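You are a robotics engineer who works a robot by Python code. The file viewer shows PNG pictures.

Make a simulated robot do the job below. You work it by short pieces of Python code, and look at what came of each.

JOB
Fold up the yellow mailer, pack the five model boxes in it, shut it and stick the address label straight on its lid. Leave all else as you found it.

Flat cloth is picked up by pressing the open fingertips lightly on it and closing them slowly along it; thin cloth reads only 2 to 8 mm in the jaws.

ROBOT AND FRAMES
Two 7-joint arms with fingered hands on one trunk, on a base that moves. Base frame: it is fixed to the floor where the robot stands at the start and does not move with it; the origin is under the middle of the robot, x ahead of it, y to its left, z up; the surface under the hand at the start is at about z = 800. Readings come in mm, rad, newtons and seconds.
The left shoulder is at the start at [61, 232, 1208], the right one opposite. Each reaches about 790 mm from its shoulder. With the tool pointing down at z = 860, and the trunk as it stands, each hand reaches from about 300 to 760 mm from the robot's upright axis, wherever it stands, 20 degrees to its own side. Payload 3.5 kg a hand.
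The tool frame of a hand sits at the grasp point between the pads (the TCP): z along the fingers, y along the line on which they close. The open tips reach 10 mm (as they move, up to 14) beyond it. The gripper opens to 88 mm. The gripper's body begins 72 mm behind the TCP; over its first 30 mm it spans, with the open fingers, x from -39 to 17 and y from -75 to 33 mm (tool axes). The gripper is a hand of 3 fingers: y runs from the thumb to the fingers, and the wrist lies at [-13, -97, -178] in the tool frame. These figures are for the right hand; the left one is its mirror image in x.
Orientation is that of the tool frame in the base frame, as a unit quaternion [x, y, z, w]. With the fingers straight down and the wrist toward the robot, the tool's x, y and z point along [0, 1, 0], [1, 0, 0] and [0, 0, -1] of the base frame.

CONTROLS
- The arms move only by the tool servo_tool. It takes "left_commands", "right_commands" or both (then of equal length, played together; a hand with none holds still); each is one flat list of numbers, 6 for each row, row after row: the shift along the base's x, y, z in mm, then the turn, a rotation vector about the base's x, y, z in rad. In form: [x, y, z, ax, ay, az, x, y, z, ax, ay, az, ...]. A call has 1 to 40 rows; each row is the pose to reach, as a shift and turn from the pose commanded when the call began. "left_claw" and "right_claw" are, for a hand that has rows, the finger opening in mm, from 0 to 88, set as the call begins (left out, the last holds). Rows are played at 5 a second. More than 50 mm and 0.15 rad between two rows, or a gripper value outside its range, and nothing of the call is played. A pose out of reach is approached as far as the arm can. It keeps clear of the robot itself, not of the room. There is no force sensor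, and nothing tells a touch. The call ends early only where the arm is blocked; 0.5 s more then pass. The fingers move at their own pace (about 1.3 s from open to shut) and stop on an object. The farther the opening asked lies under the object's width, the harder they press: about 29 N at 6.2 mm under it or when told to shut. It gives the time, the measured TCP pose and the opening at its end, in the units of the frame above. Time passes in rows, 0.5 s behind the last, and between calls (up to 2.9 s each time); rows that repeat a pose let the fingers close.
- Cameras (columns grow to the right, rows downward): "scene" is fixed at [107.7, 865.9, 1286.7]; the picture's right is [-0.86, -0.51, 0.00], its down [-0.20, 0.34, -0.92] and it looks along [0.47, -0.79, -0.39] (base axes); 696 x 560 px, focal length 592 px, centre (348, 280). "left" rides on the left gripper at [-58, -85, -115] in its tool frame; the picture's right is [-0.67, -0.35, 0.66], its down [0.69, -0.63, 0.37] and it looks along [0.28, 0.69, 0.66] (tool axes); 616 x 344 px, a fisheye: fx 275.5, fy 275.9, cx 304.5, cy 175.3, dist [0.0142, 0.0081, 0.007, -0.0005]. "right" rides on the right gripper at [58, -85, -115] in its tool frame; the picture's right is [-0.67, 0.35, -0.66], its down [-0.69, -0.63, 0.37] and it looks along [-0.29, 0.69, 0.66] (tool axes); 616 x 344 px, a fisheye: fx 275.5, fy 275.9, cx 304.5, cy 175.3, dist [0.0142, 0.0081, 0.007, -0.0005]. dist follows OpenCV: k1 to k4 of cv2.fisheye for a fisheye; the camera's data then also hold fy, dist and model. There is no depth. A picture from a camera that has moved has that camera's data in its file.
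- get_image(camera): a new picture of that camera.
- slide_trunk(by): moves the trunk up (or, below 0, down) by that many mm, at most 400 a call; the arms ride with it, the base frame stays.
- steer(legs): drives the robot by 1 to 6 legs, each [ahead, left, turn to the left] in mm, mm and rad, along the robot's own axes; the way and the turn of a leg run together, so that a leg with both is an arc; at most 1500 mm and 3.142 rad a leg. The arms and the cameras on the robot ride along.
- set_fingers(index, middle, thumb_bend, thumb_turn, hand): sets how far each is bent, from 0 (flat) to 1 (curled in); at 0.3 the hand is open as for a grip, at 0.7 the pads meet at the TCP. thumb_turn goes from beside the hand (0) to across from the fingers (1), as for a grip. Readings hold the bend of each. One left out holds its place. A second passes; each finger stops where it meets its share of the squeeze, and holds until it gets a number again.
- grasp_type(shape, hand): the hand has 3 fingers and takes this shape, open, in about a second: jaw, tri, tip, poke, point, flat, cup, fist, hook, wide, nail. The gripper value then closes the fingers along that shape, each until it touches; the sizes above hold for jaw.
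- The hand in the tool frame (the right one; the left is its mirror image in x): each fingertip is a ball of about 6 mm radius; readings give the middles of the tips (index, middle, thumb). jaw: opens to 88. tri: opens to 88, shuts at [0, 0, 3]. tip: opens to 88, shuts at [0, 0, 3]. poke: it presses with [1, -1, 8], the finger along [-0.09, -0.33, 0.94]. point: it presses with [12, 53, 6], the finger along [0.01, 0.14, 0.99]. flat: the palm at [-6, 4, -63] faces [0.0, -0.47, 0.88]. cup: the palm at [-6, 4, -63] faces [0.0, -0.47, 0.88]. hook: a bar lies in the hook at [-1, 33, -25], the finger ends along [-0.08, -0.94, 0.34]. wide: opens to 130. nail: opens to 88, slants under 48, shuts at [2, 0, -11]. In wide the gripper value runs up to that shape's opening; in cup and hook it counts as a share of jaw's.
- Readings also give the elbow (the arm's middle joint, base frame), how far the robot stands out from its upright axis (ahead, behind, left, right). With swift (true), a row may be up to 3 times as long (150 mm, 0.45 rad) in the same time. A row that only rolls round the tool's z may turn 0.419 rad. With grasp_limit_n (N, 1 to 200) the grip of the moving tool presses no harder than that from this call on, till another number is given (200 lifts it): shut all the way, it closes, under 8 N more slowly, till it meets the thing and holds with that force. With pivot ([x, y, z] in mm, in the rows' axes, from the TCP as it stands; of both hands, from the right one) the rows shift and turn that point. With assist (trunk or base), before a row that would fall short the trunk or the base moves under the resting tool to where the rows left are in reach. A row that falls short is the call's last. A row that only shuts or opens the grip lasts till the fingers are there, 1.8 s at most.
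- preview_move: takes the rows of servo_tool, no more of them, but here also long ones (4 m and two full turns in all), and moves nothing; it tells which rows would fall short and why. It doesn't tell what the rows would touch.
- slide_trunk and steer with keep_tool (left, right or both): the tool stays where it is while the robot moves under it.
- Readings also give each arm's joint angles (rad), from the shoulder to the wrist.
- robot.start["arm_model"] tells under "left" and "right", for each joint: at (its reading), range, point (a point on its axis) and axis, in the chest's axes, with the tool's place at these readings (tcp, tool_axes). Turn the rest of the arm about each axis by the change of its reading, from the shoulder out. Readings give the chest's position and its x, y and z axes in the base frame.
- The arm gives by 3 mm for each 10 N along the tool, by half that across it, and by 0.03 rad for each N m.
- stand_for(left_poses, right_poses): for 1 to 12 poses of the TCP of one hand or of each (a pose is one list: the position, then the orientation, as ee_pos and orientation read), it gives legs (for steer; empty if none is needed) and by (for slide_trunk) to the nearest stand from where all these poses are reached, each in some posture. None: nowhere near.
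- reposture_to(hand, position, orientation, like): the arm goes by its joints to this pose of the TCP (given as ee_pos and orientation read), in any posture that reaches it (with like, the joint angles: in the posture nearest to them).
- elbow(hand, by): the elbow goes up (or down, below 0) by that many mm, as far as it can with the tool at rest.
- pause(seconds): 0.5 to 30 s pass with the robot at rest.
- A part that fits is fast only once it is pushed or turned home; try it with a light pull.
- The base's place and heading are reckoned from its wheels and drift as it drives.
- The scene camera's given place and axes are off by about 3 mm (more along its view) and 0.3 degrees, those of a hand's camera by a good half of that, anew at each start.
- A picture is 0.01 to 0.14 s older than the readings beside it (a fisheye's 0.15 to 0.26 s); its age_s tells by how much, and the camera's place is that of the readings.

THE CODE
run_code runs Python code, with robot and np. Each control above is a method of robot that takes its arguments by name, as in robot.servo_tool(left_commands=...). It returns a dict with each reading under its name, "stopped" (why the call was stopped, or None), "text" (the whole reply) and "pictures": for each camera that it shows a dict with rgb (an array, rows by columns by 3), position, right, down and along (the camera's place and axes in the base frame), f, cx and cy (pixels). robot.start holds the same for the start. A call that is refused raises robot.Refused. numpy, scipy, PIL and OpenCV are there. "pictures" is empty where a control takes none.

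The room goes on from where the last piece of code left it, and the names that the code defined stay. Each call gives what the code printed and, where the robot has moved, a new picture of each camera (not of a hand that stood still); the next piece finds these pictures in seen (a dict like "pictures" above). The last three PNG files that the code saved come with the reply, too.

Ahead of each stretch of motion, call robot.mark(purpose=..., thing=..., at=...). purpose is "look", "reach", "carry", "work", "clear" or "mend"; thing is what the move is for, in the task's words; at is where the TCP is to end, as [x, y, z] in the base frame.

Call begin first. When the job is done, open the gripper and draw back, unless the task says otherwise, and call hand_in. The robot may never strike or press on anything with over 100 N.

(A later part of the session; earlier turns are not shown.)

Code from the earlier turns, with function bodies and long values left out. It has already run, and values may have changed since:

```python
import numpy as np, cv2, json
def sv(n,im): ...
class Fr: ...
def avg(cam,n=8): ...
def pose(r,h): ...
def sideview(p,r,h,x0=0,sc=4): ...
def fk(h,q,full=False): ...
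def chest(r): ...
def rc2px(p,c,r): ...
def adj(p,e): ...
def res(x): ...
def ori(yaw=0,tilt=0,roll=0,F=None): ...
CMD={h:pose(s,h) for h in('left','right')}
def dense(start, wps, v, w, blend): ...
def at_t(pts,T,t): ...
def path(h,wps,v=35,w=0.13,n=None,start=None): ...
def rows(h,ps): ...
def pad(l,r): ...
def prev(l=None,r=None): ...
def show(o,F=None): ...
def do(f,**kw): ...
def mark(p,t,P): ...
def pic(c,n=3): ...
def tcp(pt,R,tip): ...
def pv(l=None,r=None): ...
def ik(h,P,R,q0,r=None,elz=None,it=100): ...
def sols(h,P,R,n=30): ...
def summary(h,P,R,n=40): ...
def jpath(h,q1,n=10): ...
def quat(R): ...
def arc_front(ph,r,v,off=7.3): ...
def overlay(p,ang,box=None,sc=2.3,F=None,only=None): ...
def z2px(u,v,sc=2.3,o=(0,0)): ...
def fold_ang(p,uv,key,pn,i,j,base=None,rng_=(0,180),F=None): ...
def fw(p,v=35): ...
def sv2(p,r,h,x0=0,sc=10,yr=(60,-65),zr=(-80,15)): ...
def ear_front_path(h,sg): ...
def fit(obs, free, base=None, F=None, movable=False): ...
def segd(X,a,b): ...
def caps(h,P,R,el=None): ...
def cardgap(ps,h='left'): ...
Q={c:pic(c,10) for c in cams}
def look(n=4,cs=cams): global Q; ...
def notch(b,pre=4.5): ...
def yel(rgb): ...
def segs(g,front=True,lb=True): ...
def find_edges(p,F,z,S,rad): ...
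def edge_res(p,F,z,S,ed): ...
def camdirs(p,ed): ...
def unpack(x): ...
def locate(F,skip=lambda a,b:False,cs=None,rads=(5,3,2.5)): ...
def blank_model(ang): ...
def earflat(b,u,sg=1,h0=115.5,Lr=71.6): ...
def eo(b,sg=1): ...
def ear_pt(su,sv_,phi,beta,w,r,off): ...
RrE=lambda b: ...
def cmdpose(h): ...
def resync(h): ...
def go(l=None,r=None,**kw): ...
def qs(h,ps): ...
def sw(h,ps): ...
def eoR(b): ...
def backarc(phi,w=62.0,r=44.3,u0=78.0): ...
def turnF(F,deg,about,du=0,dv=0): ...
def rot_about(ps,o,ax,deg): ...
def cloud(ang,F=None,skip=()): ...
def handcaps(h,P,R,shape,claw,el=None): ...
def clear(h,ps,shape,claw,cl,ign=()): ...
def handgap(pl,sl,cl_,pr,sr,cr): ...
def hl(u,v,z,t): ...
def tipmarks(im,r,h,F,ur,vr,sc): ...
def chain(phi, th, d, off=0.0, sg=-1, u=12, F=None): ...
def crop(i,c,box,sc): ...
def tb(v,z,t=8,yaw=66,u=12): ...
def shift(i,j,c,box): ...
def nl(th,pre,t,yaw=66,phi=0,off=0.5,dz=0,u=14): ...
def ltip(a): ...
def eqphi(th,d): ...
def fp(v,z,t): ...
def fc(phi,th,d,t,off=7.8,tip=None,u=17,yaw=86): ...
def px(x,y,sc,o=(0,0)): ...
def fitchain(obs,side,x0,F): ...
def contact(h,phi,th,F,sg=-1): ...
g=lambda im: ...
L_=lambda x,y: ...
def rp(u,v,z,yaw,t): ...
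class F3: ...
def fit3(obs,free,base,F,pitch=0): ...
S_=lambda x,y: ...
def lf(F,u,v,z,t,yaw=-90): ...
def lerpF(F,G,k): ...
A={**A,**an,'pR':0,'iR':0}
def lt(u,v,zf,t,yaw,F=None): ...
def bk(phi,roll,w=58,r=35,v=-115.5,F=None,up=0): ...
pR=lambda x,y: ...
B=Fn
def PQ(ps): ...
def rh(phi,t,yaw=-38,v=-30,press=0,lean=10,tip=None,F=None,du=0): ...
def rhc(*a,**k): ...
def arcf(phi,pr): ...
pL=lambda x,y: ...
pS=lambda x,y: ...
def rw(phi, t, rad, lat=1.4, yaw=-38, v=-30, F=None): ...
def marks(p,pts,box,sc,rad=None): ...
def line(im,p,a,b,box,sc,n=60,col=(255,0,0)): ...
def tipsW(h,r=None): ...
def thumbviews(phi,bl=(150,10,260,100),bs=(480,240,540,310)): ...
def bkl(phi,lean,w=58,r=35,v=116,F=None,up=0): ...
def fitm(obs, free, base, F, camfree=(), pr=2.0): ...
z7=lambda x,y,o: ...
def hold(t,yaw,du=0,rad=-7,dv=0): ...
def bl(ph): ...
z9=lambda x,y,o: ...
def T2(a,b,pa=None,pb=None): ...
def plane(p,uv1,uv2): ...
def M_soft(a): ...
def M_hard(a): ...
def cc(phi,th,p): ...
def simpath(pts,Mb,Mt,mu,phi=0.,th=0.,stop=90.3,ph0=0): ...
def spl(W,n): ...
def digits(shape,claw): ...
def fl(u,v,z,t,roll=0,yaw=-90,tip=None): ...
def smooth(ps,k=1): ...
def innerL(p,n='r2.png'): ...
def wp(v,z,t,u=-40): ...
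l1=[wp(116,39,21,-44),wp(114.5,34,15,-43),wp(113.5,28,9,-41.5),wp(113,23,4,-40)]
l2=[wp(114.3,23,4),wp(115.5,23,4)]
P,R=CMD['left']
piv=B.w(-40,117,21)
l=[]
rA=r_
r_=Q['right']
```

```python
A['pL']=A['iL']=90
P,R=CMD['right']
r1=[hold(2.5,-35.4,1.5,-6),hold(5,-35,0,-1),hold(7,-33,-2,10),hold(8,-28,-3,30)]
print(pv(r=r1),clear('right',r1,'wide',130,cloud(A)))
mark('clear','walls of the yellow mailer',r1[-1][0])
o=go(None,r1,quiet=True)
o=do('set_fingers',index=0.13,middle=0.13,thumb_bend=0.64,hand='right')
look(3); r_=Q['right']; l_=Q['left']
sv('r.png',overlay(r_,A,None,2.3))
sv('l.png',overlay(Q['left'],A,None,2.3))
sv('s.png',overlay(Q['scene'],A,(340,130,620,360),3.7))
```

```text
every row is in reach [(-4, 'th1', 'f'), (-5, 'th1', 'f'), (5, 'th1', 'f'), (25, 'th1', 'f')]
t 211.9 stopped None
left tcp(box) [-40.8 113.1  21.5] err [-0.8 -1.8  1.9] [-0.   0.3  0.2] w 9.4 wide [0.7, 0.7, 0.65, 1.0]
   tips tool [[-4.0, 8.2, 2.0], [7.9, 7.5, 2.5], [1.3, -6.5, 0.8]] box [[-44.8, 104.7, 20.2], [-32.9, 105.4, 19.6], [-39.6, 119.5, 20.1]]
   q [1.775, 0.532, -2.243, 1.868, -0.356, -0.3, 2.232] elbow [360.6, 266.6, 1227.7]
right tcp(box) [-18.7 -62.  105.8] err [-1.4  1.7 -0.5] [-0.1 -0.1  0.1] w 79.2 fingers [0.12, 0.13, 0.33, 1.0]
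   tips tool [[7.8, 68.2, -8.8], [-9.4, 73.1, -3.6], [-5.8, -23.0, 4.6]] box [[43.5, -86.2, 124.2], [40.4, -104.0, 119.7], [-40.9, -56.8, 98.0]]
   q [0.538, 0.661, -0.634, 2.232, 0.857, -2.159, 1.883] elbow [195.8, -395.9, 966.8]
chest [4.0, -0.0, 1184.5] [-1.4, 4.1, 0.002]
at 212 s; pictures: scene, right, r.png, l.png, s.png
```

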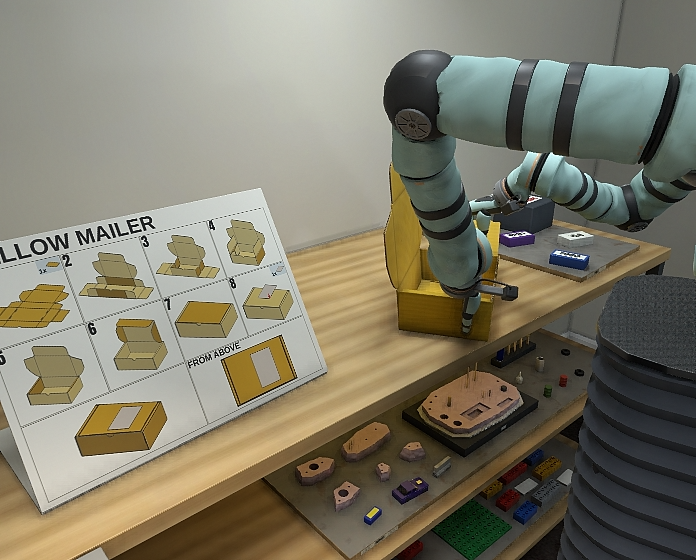

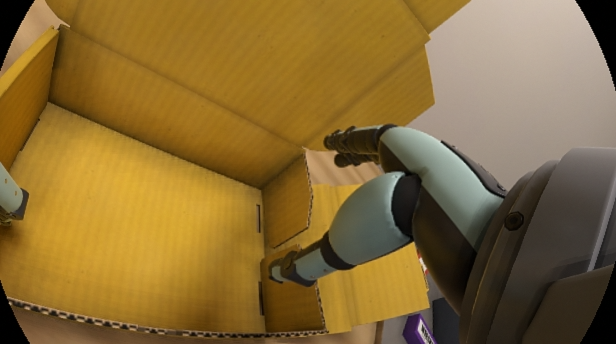

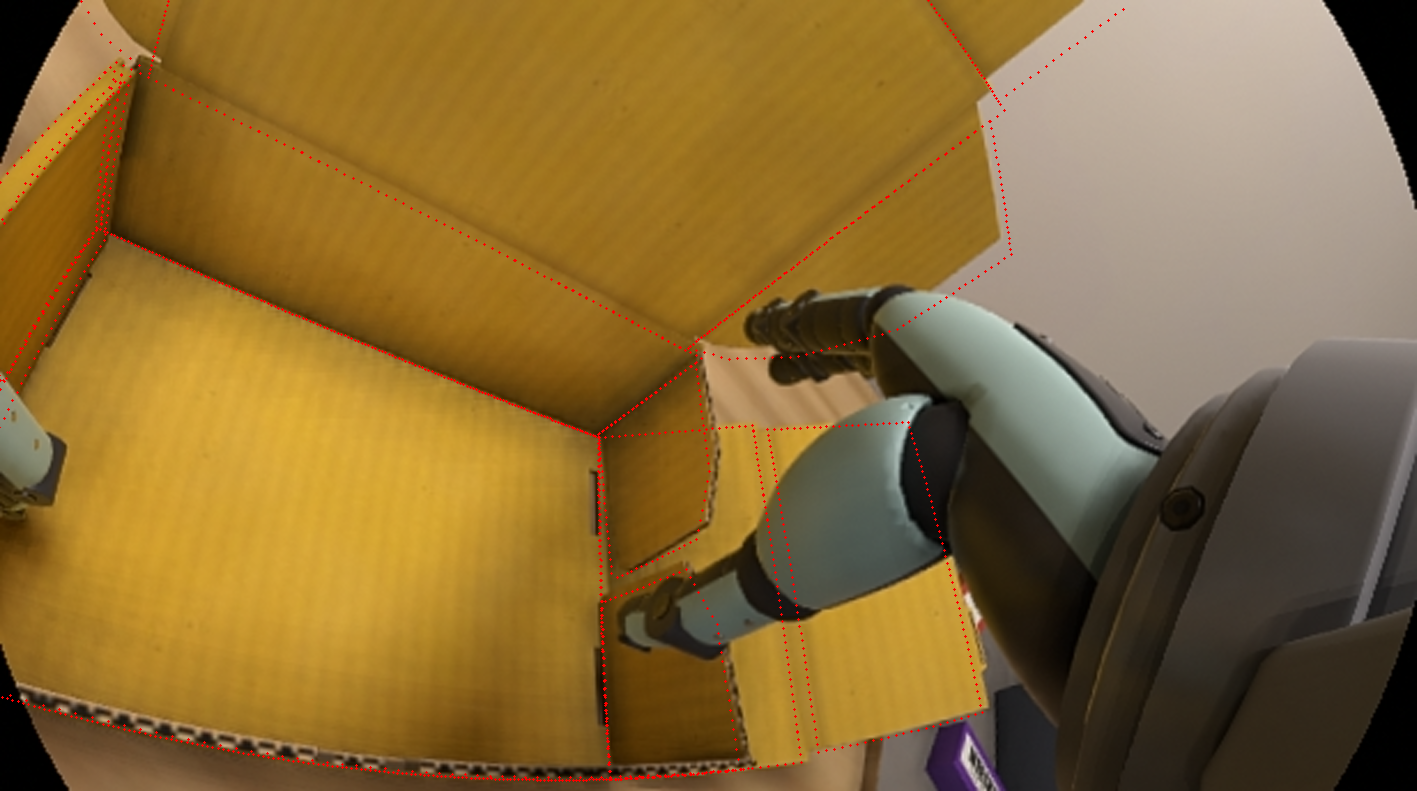

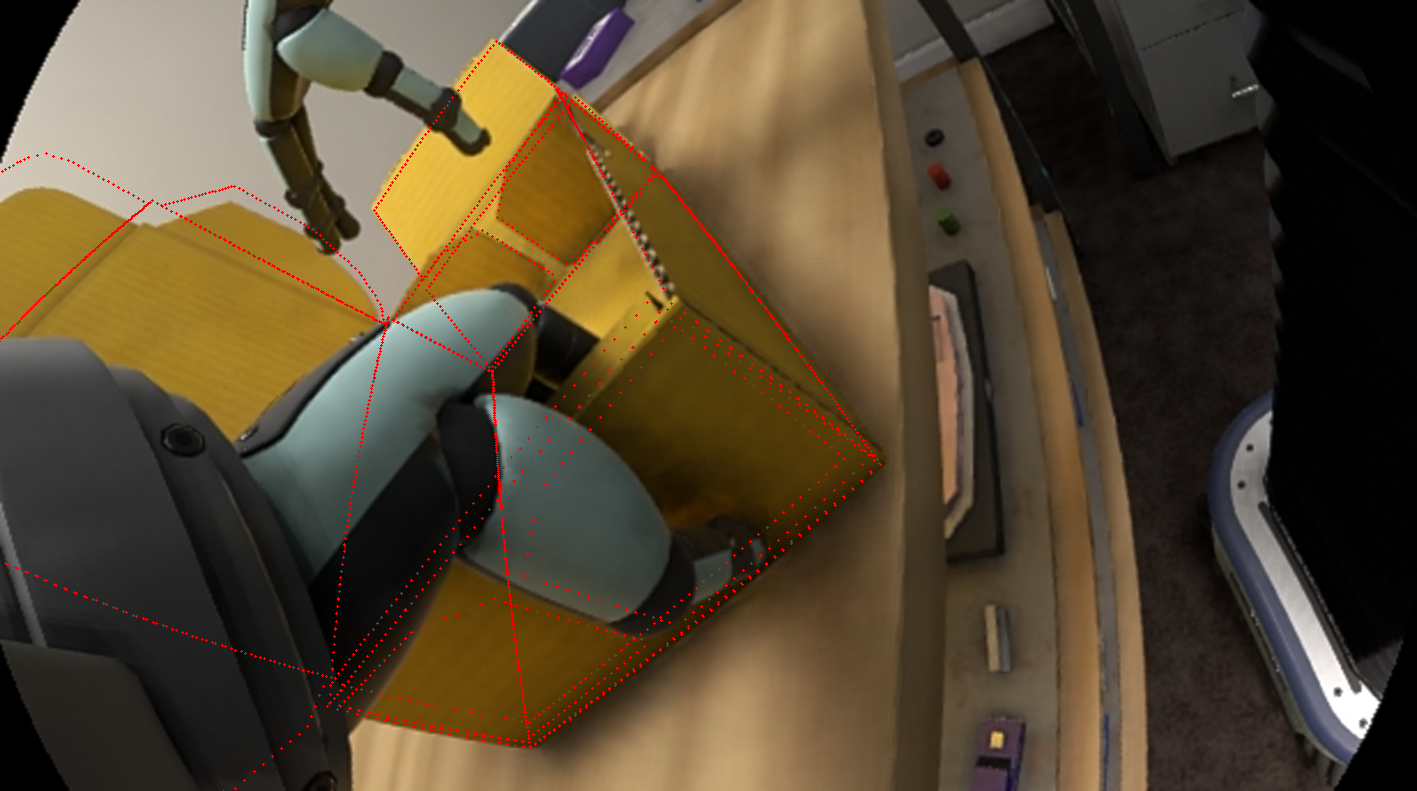

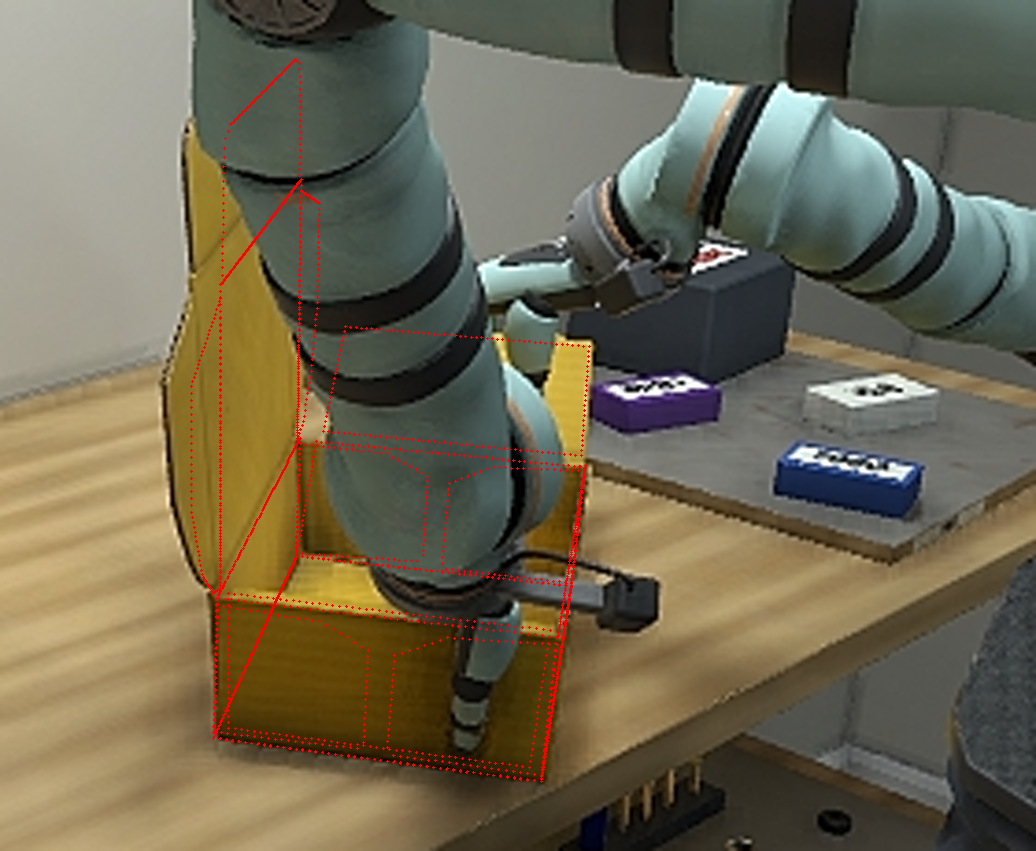

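```python
A['b']=85; A['f']=90; A['lid']=-1.5; A['ebR']=85; A['efR']=89; A['sR']=45
B=Fr(*(B.w(-0.5,-1,0)[:2]),B.a)
B2=Fr(432,-140,np.radians(-5))
FR=np.array([-1,73,-5.])
def fr(u,v,z,t,yaw=90,roll=0,F=None,tip=None):
    F=F or B; return tcp(F.w(u,v,z),ori(yaw,t,roll,F),FR if tip is None else tip)
def move(ps,F,G): 
    M=G.R@F.R.T; return (G.o+M@(ps[0]-F.o),M@ps[1])
wps=[fr(20,-115,160,12,0),fr(-5,-185,172,15,45),fr(-18,-240,150,18,80),fr(-20,-240,102,18,90)+(22,)]
rb=smooth([CMD['right']]+path('right',wps,v=38,w=0.145))[1:]
n=len(rb); ss=np.clip((np.arange(1,n+1)-1)/(n-4),0,1); ss=ss*ss*(3-2*ss)
Fs=[lerpF(B,B2,s) for s in ss]
rr=[move(p,B,F) for p,F in zip(rb,Fs)]
lift=np.interp(np.arange(1,n+1),[0,1,n-3,n-1],[0,2.2,2.2,0])
l=[(move(CMD['left'],B,F)[0]+[0,0,z],move(CMD['left'],B,F)[1]) for F,z in zip(Fs,lift)]
print(n,pv(l,rr),sw('right',rr),cardgap(l)); print(clear('right',rb,'fing',73,cloud(A))); print(handgap(l,'jaw',9,rr,'fing',73))
for P,R in rr[-3:]: print(np.round(P+R@[0,-13,4]),np.round(P+R@[-13,-97,-178]),np.round(P+R@[58,-85,-115]))
print(np.round(qs('right',rr)[-1],2))
```

```text
16 every row is in reach [296. 283. 275. 274. 282. 295. 310. 326. 345. 369. 395. 424. 455. 481.
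 501. 518.] (np.float64(159.27449540953344), 'fore', 14)
[(39, 'ix1', 'lid'), (46, 'th1', 'f'), (50, 'th1', 'f'), (54, 'th1', 'f'), (63, 'th1', 'f'), (52, 'th1', 'iR'), (37, 'th1', 'iR'), (25, 'th1', 'iR'), (26, 'th1', 'iR'), (34, 'th1', 'iR'), (45, 'th1', 'iR'), (42, 'md1', 'iR'), (36, 'ix1', 'iR'), (26, 'ix1', 'iR'), (13, 'ix1', 'iR'), (9, 'ix1', 'iR')]
[(133, 'palm1', 'cam'), (161, 'palm1', 'cam'), (188, 'palm1', 'th1'), (208, 'palm1', 'th1'), (219, 'palm2', 'ix1'), (230, 'palm2', 'ix1'), (242, 'palm2', 'ix1'), (255, 'palm2', 'ix1'), (267, 'palm2', 'ix1'), (278, 'palm2', 'ix1'), (289, 'palm2', 'ix1'), (300, 'palm2', 'ix1'), (312, 'palm2', 'ix1'), (319, 'md2', 'ix1'), (318, 'md2', 'ix1'), (315, 'md2', 'ix1')]
[ 373. -451.  906.] [ 353. -586. 1053.] [ 291. -539.  997.]
[ 378. -455.  887.] [ 369. -591. 1035.] [ 304. -549.  978.]
[ 383. -456.  867.] [ 384. -593. 1014.] [ 316. -556.  958.]
[ 0.3   1.25 -0.33  1.2   2.86 -1.82 -1.24]
at 212 s; pictures: scene
```

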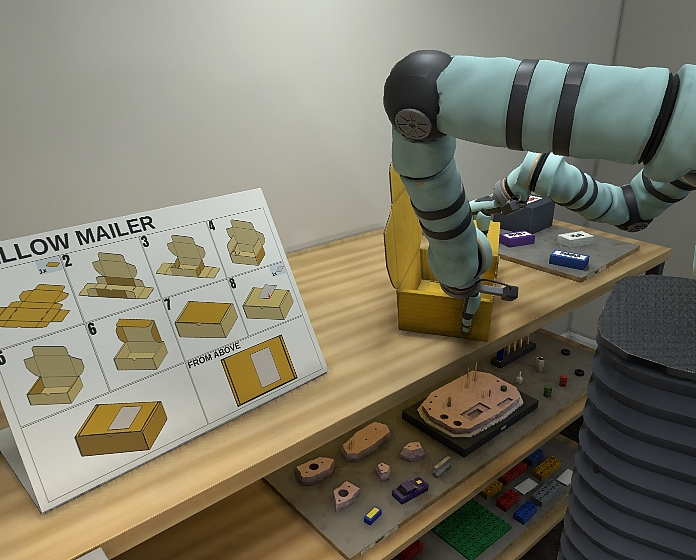

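```python
WR=[(222,93,18),(204,94,19),(186,105,20),(170,115,22),(155,123,23),(138,129,24),(125,132,25),(112,132,26),(100,129,27),(90,124,27),(80,117,27),(71,109,27),(63,100,27),(57,90,27),(53,79,26),(50,68,24.5)]
for yaw in(90,82):
    pp=[fr(-20,-v,z,t,yaw,F=B2) for v,z,t in WR]
    print(pv(r=rr+pp),sw('right',pp)); print(np.round(qs('right',rr+pp)[[15,19,24,31]],2))
print(np.round(B2.l(pp[-1][0]+pp[-1][1]@[0,-13,4]),1))
```

```text
every row is in reach [510. 502. 490. 482. 473. 464. 459. 455. 453. 451. 450. 450. 451. 454.
 455. 456.]
[[ 0.3   1.25 -0.33  1.2   2.86 -1.82 -1.24]
 [ 0.25  1.22 -0.31  1.43  2.79 -1.63 -1.19]
 [ 0.27  1.15 -0.32  1.59  2.7  -1.46 -1.14]
 [ 0.3   1.   -0.43  1.58  2.48 -1.33 -1.16]]
every row is in reach [489. 480. 468. 459. 450. 440. 434. 430. 428. 425. 424. 424. 426. 429.
 431. 432.]
[[ 0.3   1.25 -0.33  1.2   2.86 -1.82 -1.24]
 [ 0.11  1.26 -0.22  1.55  2.73 -1.42 -1.2 ]
 [ 0.13  1.19 -0.26  1.71  2.63 -1.25 -1.15]
 [ 0.2   1.05 -0.41  1.7   2.4  -1.11 -1.15]]
[ -31.4 -123.7   24.1]
at 212 s; pictures: scene
```

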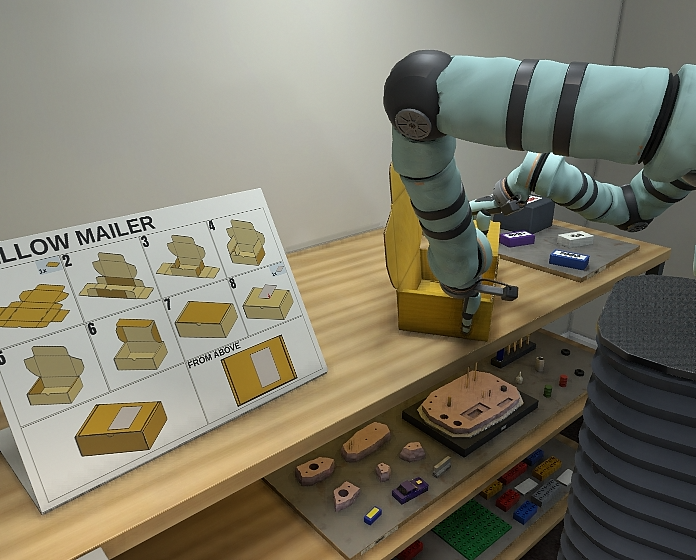

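```python
mark('reach','right side flap of the yellow mailer',rr[-1][0])
Bprev=B; B=B2
o=go(l,rr)
look(3); r_=Q['right']; l_=Q['left']
sv('r.png',overlay(r_,A,None,2.3))
sv('l.png',overlay(Q['left'],A,None,2.3))
sv('s.png',overlay(Q['scene'],A,(360,130,640,360),3.7))
```

```text
t 216.3 stopped None
left tcp(box) [-39.6 114.7  20.9] err [-0.1 -1.2  1.3] [-0.2  0.   0.1] w 9.0 wide [0.7, 0.7, 0.65, 1.0]
   tips tool [[-6.2, 6.7, 2.2], [7.8, 8.0, 1.4], [-0.8, -8.0, 0.5]] box [[-45.8, 107.8, 19.3], [-31.8, 106.6, 20.2], [-40.5, 122.6, 19.7]]
   q [1.609, 0.586, -2.005, 1.653, -0.681, 0.236, 1.904] elbow [358.2, 292.7, 1186.5]
right tcp(box) [ -23.2 -307.9   74.4] err [-2.2 -0.  -0.3] [0.2 0.1 0. ] w 78.1 fingers [0.12, 0.13, 0.33, 1.0]
   tips tool [[7.8, 68.2, -8.8], [-9.4, 73.1, -3.6], [-7.0, -22.2, 4.4]] box [[-30.9, -245.8, 104.1], [-13.7, -239.6, 100.6], [-16.2, -327.6, 63.3]]
   q [0.241, 0.995, 0.113, 1.223, 2.663, -2.169, -0.904] elbow [113.5, -491.4, 1024.7]
chest [3.7, -2.6, 1183.9] [-1.4, 4.1, 0.002]
at 216 s; pictures: scene, right, left, r.png, l.png, s.png
```

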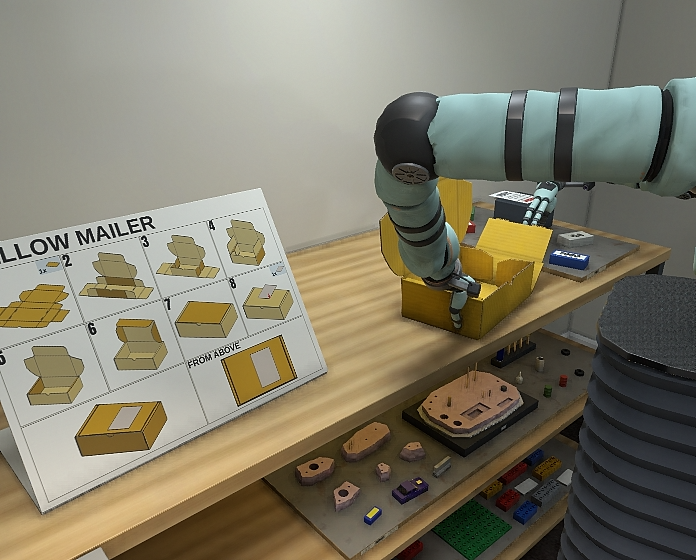

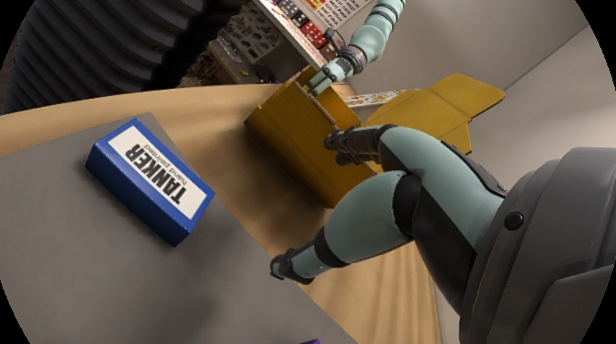

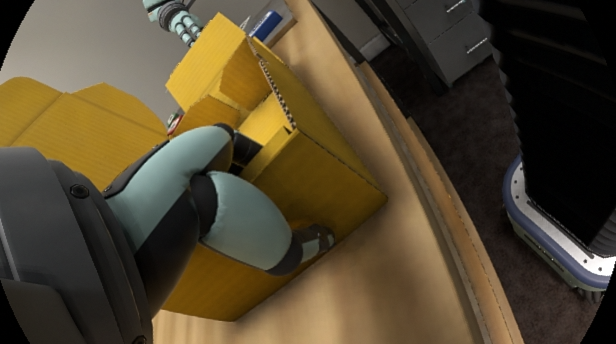

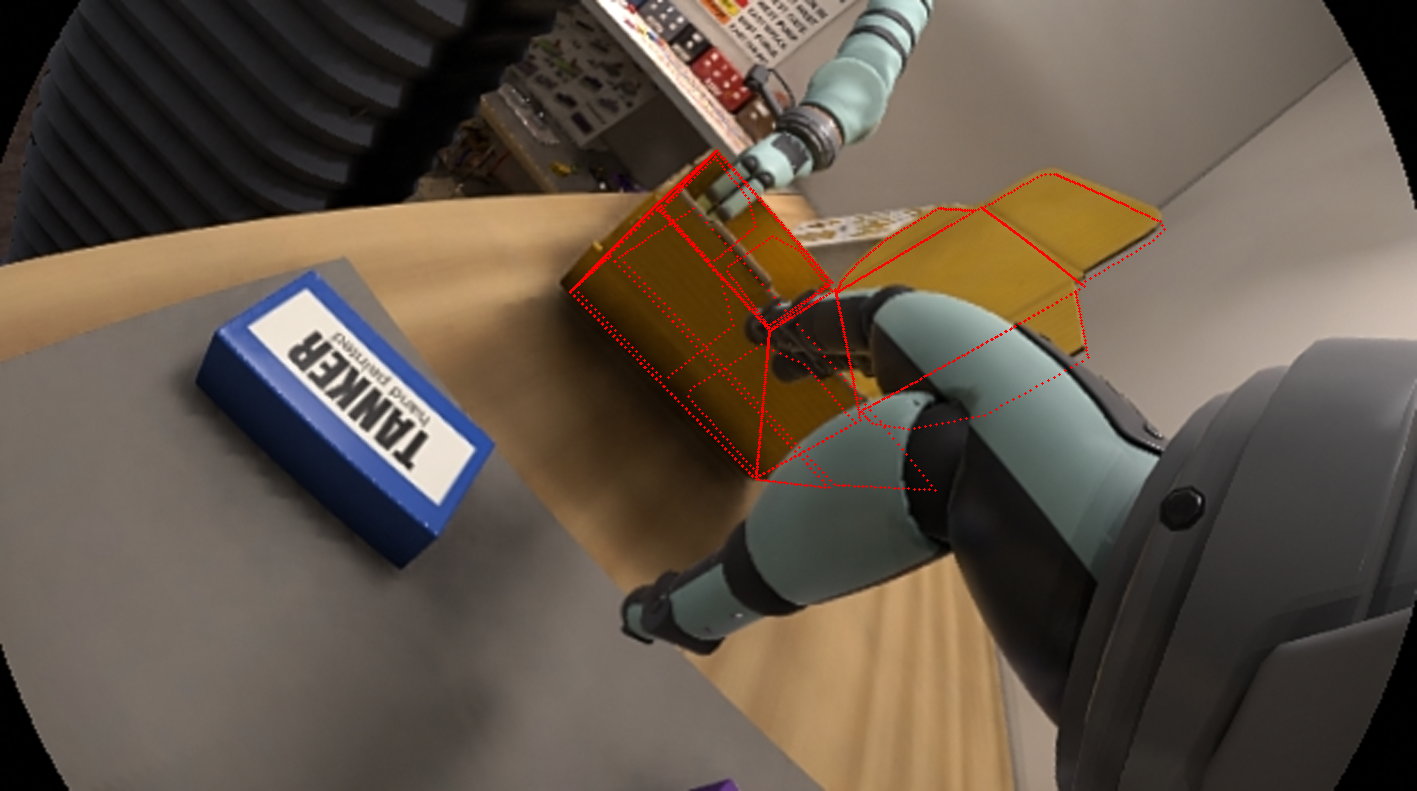

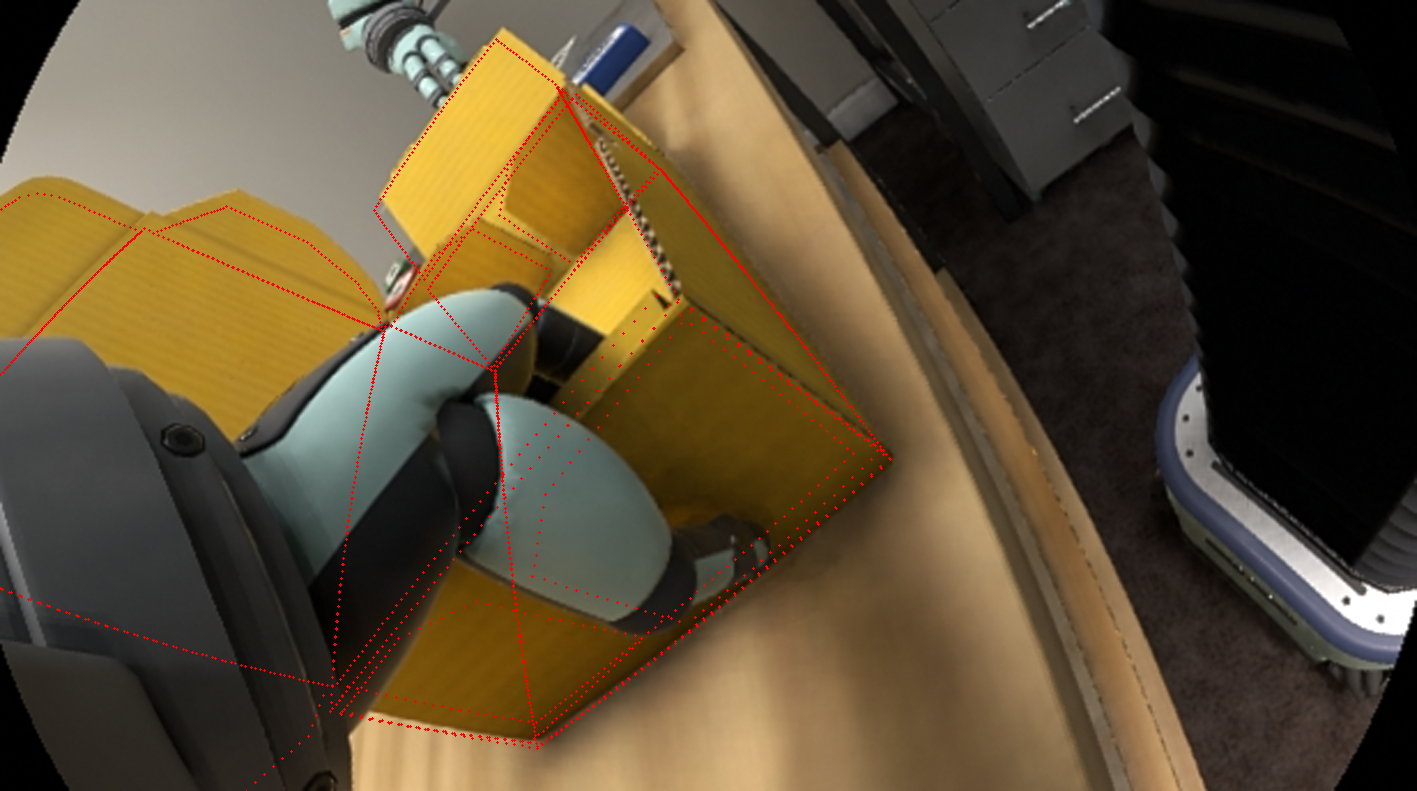

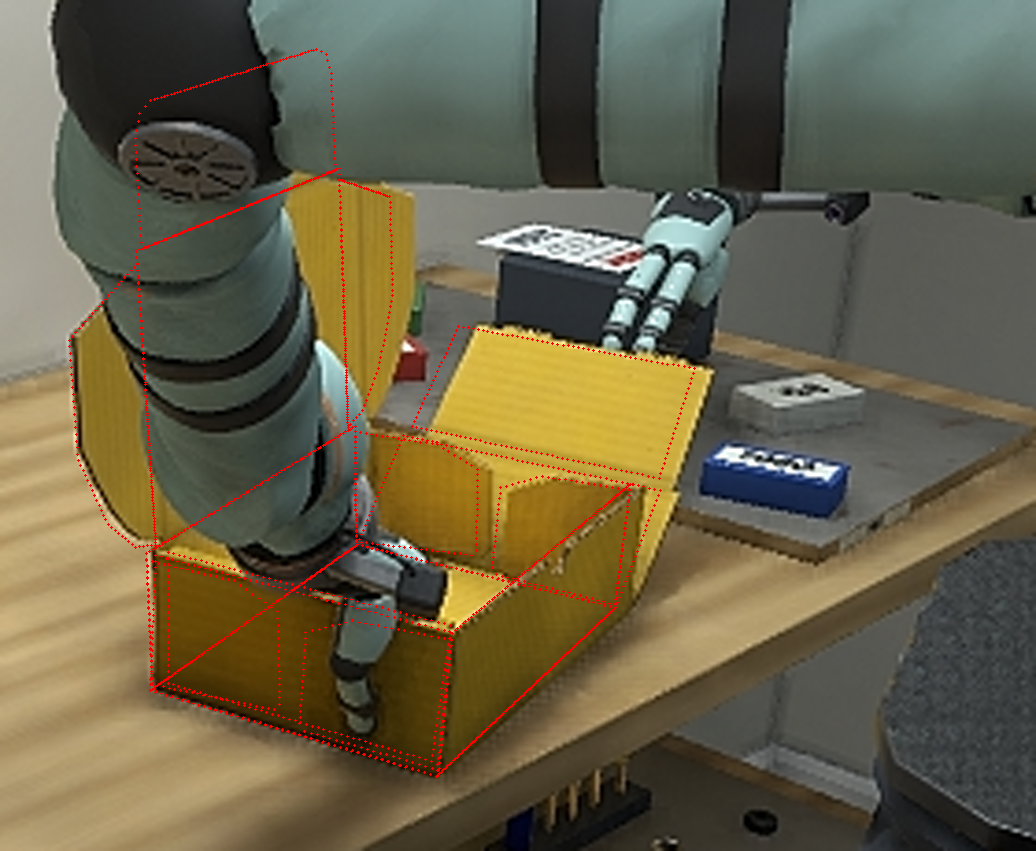

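```python
PIC_blue=(r_,Q['scene'])
s_=Q['scene']
pS=lambda x,y:(np.array([x,y])+.5)/3.7-.5+[360,130]
obs=[(r_,pR(561,285),'base',0),(r_,pR(756,478),'base',3),(s_,pS(440,773),'base',1),(s_,pS(155,686),'base',2),(s_,pS(712,370),'iR',1),(s_,pS(475,325),'iR',2),(s_,pS(677,492),'sR',1),(s_,pS(641,484),'f',1),
     (l_,pR(891,459),'base',1),(l_,pR(537,742),'base',2),(l_,pR(503,28),'iR',1),(l_,pR(382,202),'iR',2),(l_,pR(568,84),'f',1)]
ang,Fq,(rc_,lc_,sc_)=fitm(obs,{'sR':45,'f':90},A,B,(r_,l_,s_))
print(Fq.o,np.degrees(Fq.a))
```

```text
{'sR': 46.3, 'f': 90.7} frame [-3.5 -3.5 -1.4] cams [ 0.2  1.9 -1.2  0.   0.6 -0.1 -0.1 -1.8 -0.7 -0.5 -0.1 -0.1 -0.1 -0.
 -0.5 -0.1  0.1  0.1] 
res [ 1.   0.  -1.2 -0.1 -0.2  0.4  0.6 -0.1 -0.2 -0.4  0.2 -0.3 -0.6 -0.1
  0.2  0.4  0.4  0.4  0.1 -0.9  0.5  1.  -0.5 -0.4 -0.8 -0.4]
[ 428.45452192 -143.54122779  800.        ] -6.444954105554716
at 216 s; pictures: none, as the robot has not moved
```

```python
B=Fq; A.update(ang); cRt=np.array([0,-1.5,1.0])
FR=np.array([-1,72,-5.]); TR=np.array([-7,-22.2,4.4])
WR=[(222,93,18),(204,94,19),(186,105,20),(170,115,22),(155,123,23),(138,129,24),(125,132,25),(112,132,26),(100,129,27),(89,124,28),(79,117,28.5),(70,109,29)]
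pp=[fr(-20,-v,z,t,88) for v,z,t in WR]; pp=[(P+cRt,R) for P,R in pp]
print(pv(r=pp))
mark('work','right side wall of the yellow mailer: fold it up and roll it over the ears',pp[-1][0])
o=go(None,pp)
look(3); r_=Q['right']; l_=Q['left']
A['sR']=90; A['pR']=A['iR']=32
sv('r.png',overlay(r_,A,None,2.3))
sv('l.png',overlay(Q['left'],A,(100,0,400,200),4))
sv('s.png',overlay(Q['scene'],A,(400,170,600,350),5))
```

```text
every row is in reach
t 219.2 stopped None
left tcp(box) [-39.3 117.3  20.9] err [ 0.  -1.5  1.3] [-0.2  0.   0.1] w 9.0 wide [0.7, 0.7, 0.65, 1.0]
   tips tool [[-6.2, 6.7, 2.2], [7.8, 8.0, 1.4], [-0.8, -8.0, 0.5]] box [[-45.3, 110.2, 19.3], [-31.3, 109.4, 20.2], [-40.3, 125.2, 19.7]]
   q [1.609, 0.585, -2.007, 1.651, -0.681, 0.234, 1.904] elbow [360.6, 288.7, 1186.8]
right tcp(box) [ -23.4 -132.4   70.8] err [-0.5 -0.5  0.1] [ 0.4 -0.2 -0.3] w 78.2 fingers [0.12, 0.12, 0.33, 1.0]
   tips tool [[7.8, 68.2, -8.8], [-8.5, 76.1, -6.0], [-7.0, -22.2, 4.4]] box [[-29.2, -77.1, 111.9], [-12.6, -69.5, 113.4], [-17.1, -149.9, 56.1]]
   q [0.145, 0.675, 0.119, 1.669, 2.377, -1.81, -0.771] elbow [87.0, -425.9, 950.7]
chest [3.9, -2.1, 1184.2] [-1.4, 4.1, 0.002]
at 219 s; pictures: scene, right, r.png, l.png, s.png
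```

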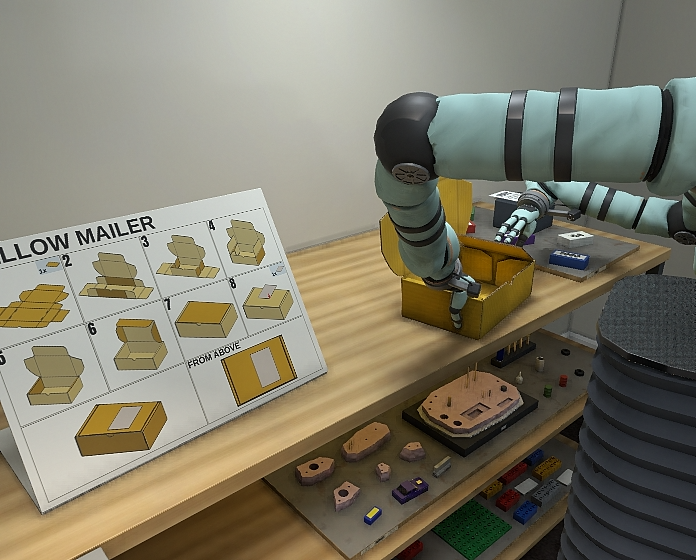

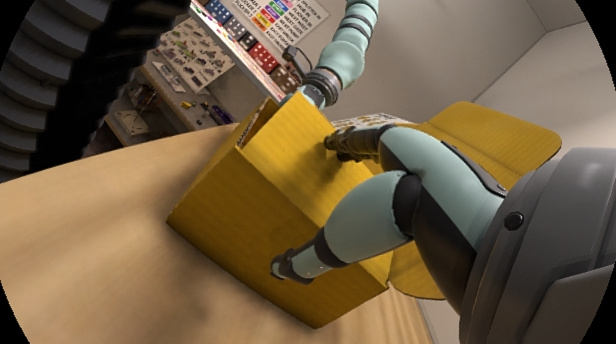

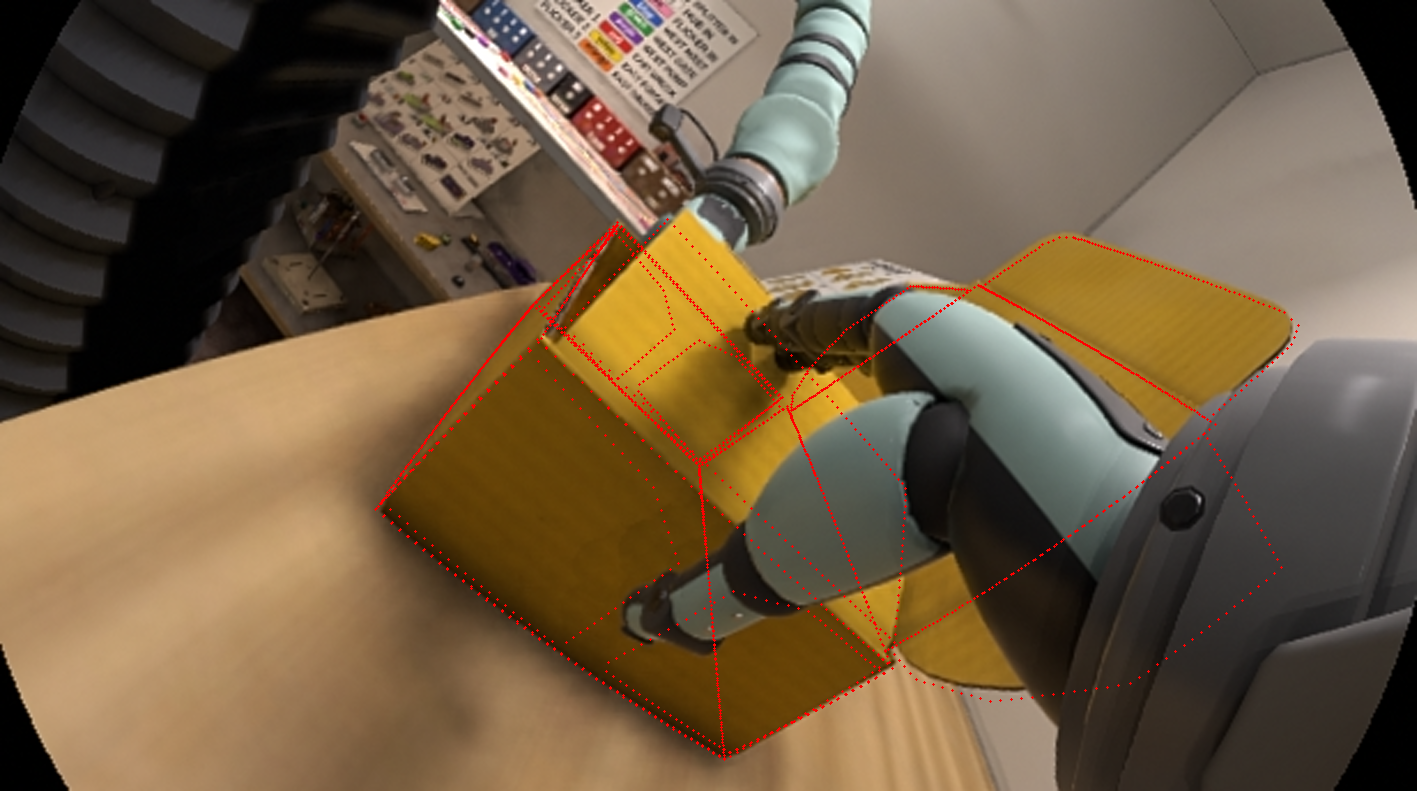

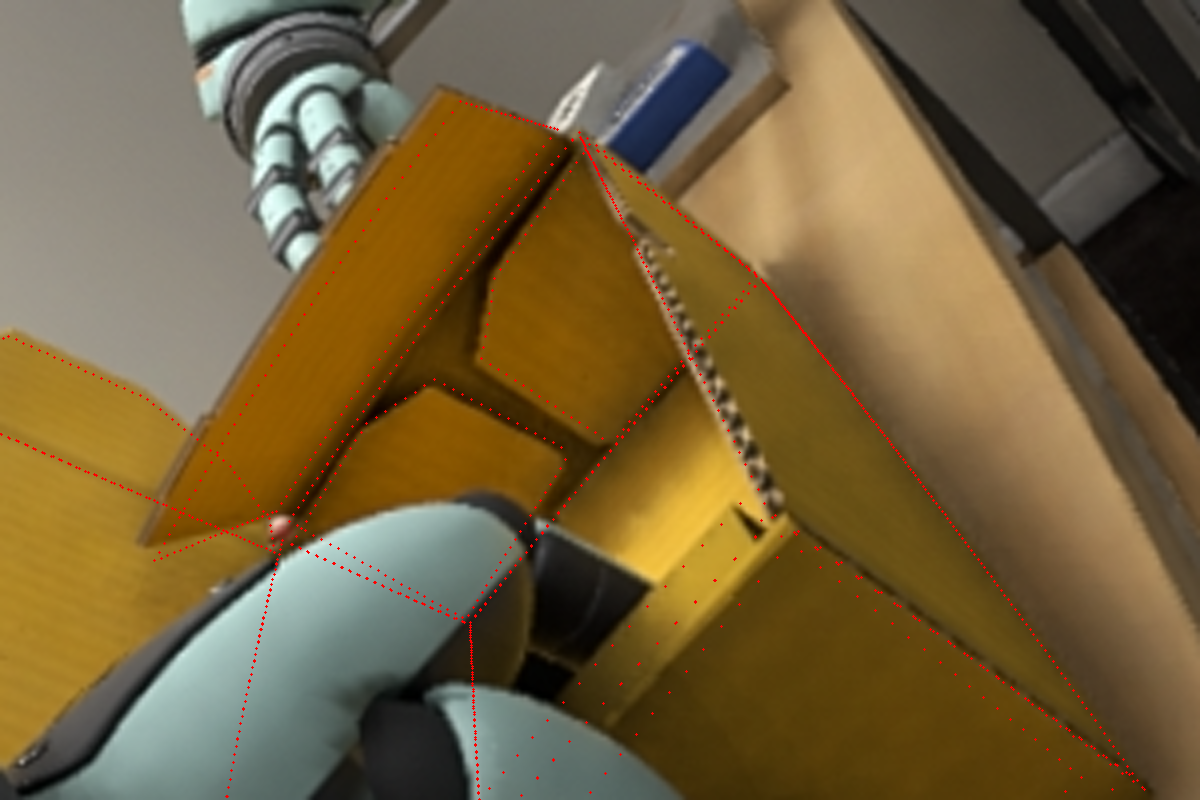

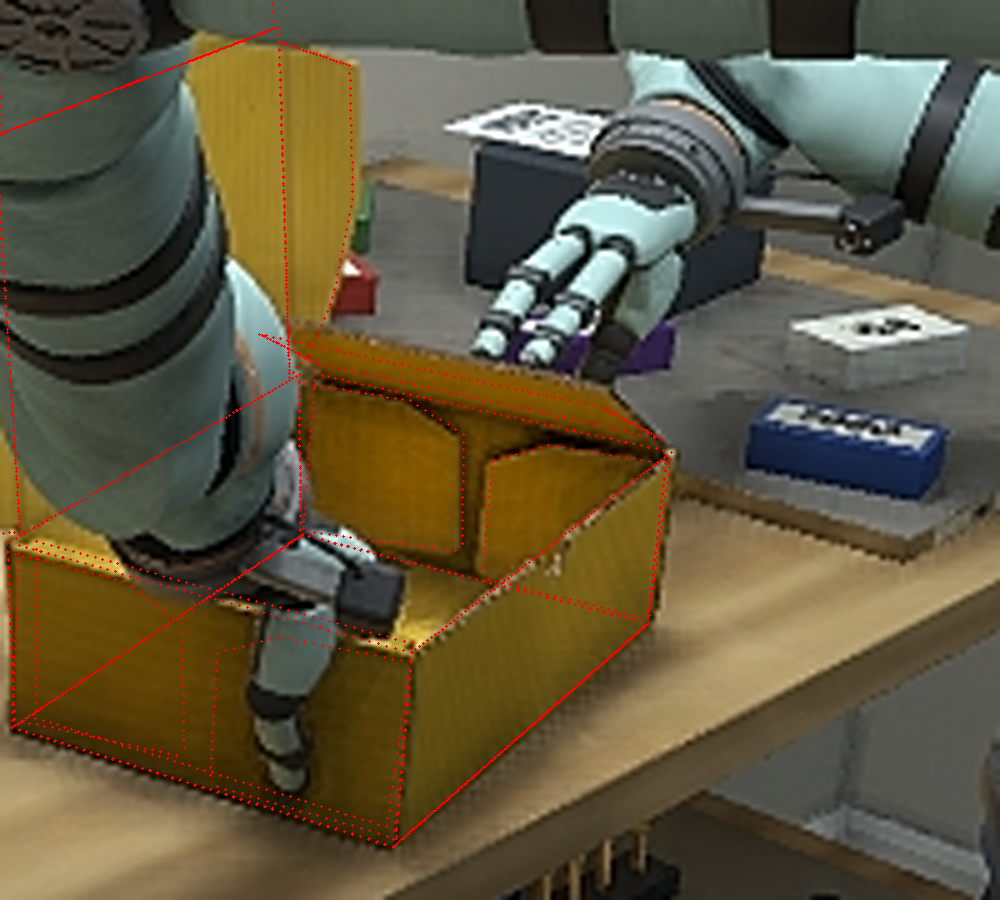

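```python
cRt=np.array([0,-0.5,0.5])
def rt(v,z,t,u=-17,yaw=89,tip=None): 
    P,R=tcp(B.w(u,-v,z),ori(yaw,t,0,B),TR if tip is None else tip); return (P+cRt,R)
r1=[rt(141,46,29.5),rt(133.5,36,30),rt(127.5,27,30)]
r2=[rt(127.3-1.3*k/6,27-5*k/6,30-21*k/6) for k in range(1,7)]
print(pv(r=r1+r2),[np.round(B.l(P+R@[-8.5,76,-6])) for P,R in r1])
o=go(None,r1)
look(1); r_=Q['right']; A['pR']=A['iR']=46
sv('r.png',overlay(r_,A,None,2.3)); sv('s.png',overlay(Q['scene'],A,(400,170,600,350),5))
```

```text
every row is in reach [array([-14., -61., 104.]), array([-14., -54.,  95.]), array([-14., -48.,  86.])]
t 220.3 stopped None
left tcp(box) [-39.1 117.2  20.9] err [ 0.2 -1.6  1.3] [-0.2  0.   0.1] w 9.0 wide [0.7, 0.7, 0.65, 1.0]
   tips tool [[-6.2, 6.7, 2.2], [7.8, 8.0, 1.4], [-0.8, -8.0, 0.5]] box [[-45.1, 110.2, 19.3], [-31.0, 109.3, 20.2], [-40.1, 125.1, 19.7]]
   q [1.609, 0.583, -2.007, 1.649, -0.681, 0.236, 1.904] elbow [360.6, 288.7, 1186.8]
right tcp(box) [ -23.2 -111.3   42.6] err [ 0.4 -0.4  0.2] [0.1 0.2 0. ] w 77.2 fingers [0.11, 0.1, 0.34, 1.0]
   tips tool [[7.8, 69.2, -9.2], [-5.7, 76.9, -8.0], [-6.1, -20.2, 4.4]] box [[-29.9, -55.9, 85.3], [-16.3, -48.8, 88.0], [-17.4, -126.6, 28.7]]
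   q [0.161, 0.602, 0.073, 1.611, 2.318, -1.801, -0.836] elbow [93.6, -409.9, 935.2]
chest [3.8, -0.9, 1184.2] [-1.4, 4.1, 0.002]
at 220 s; pictures: scene, right, r.png, s.png
```

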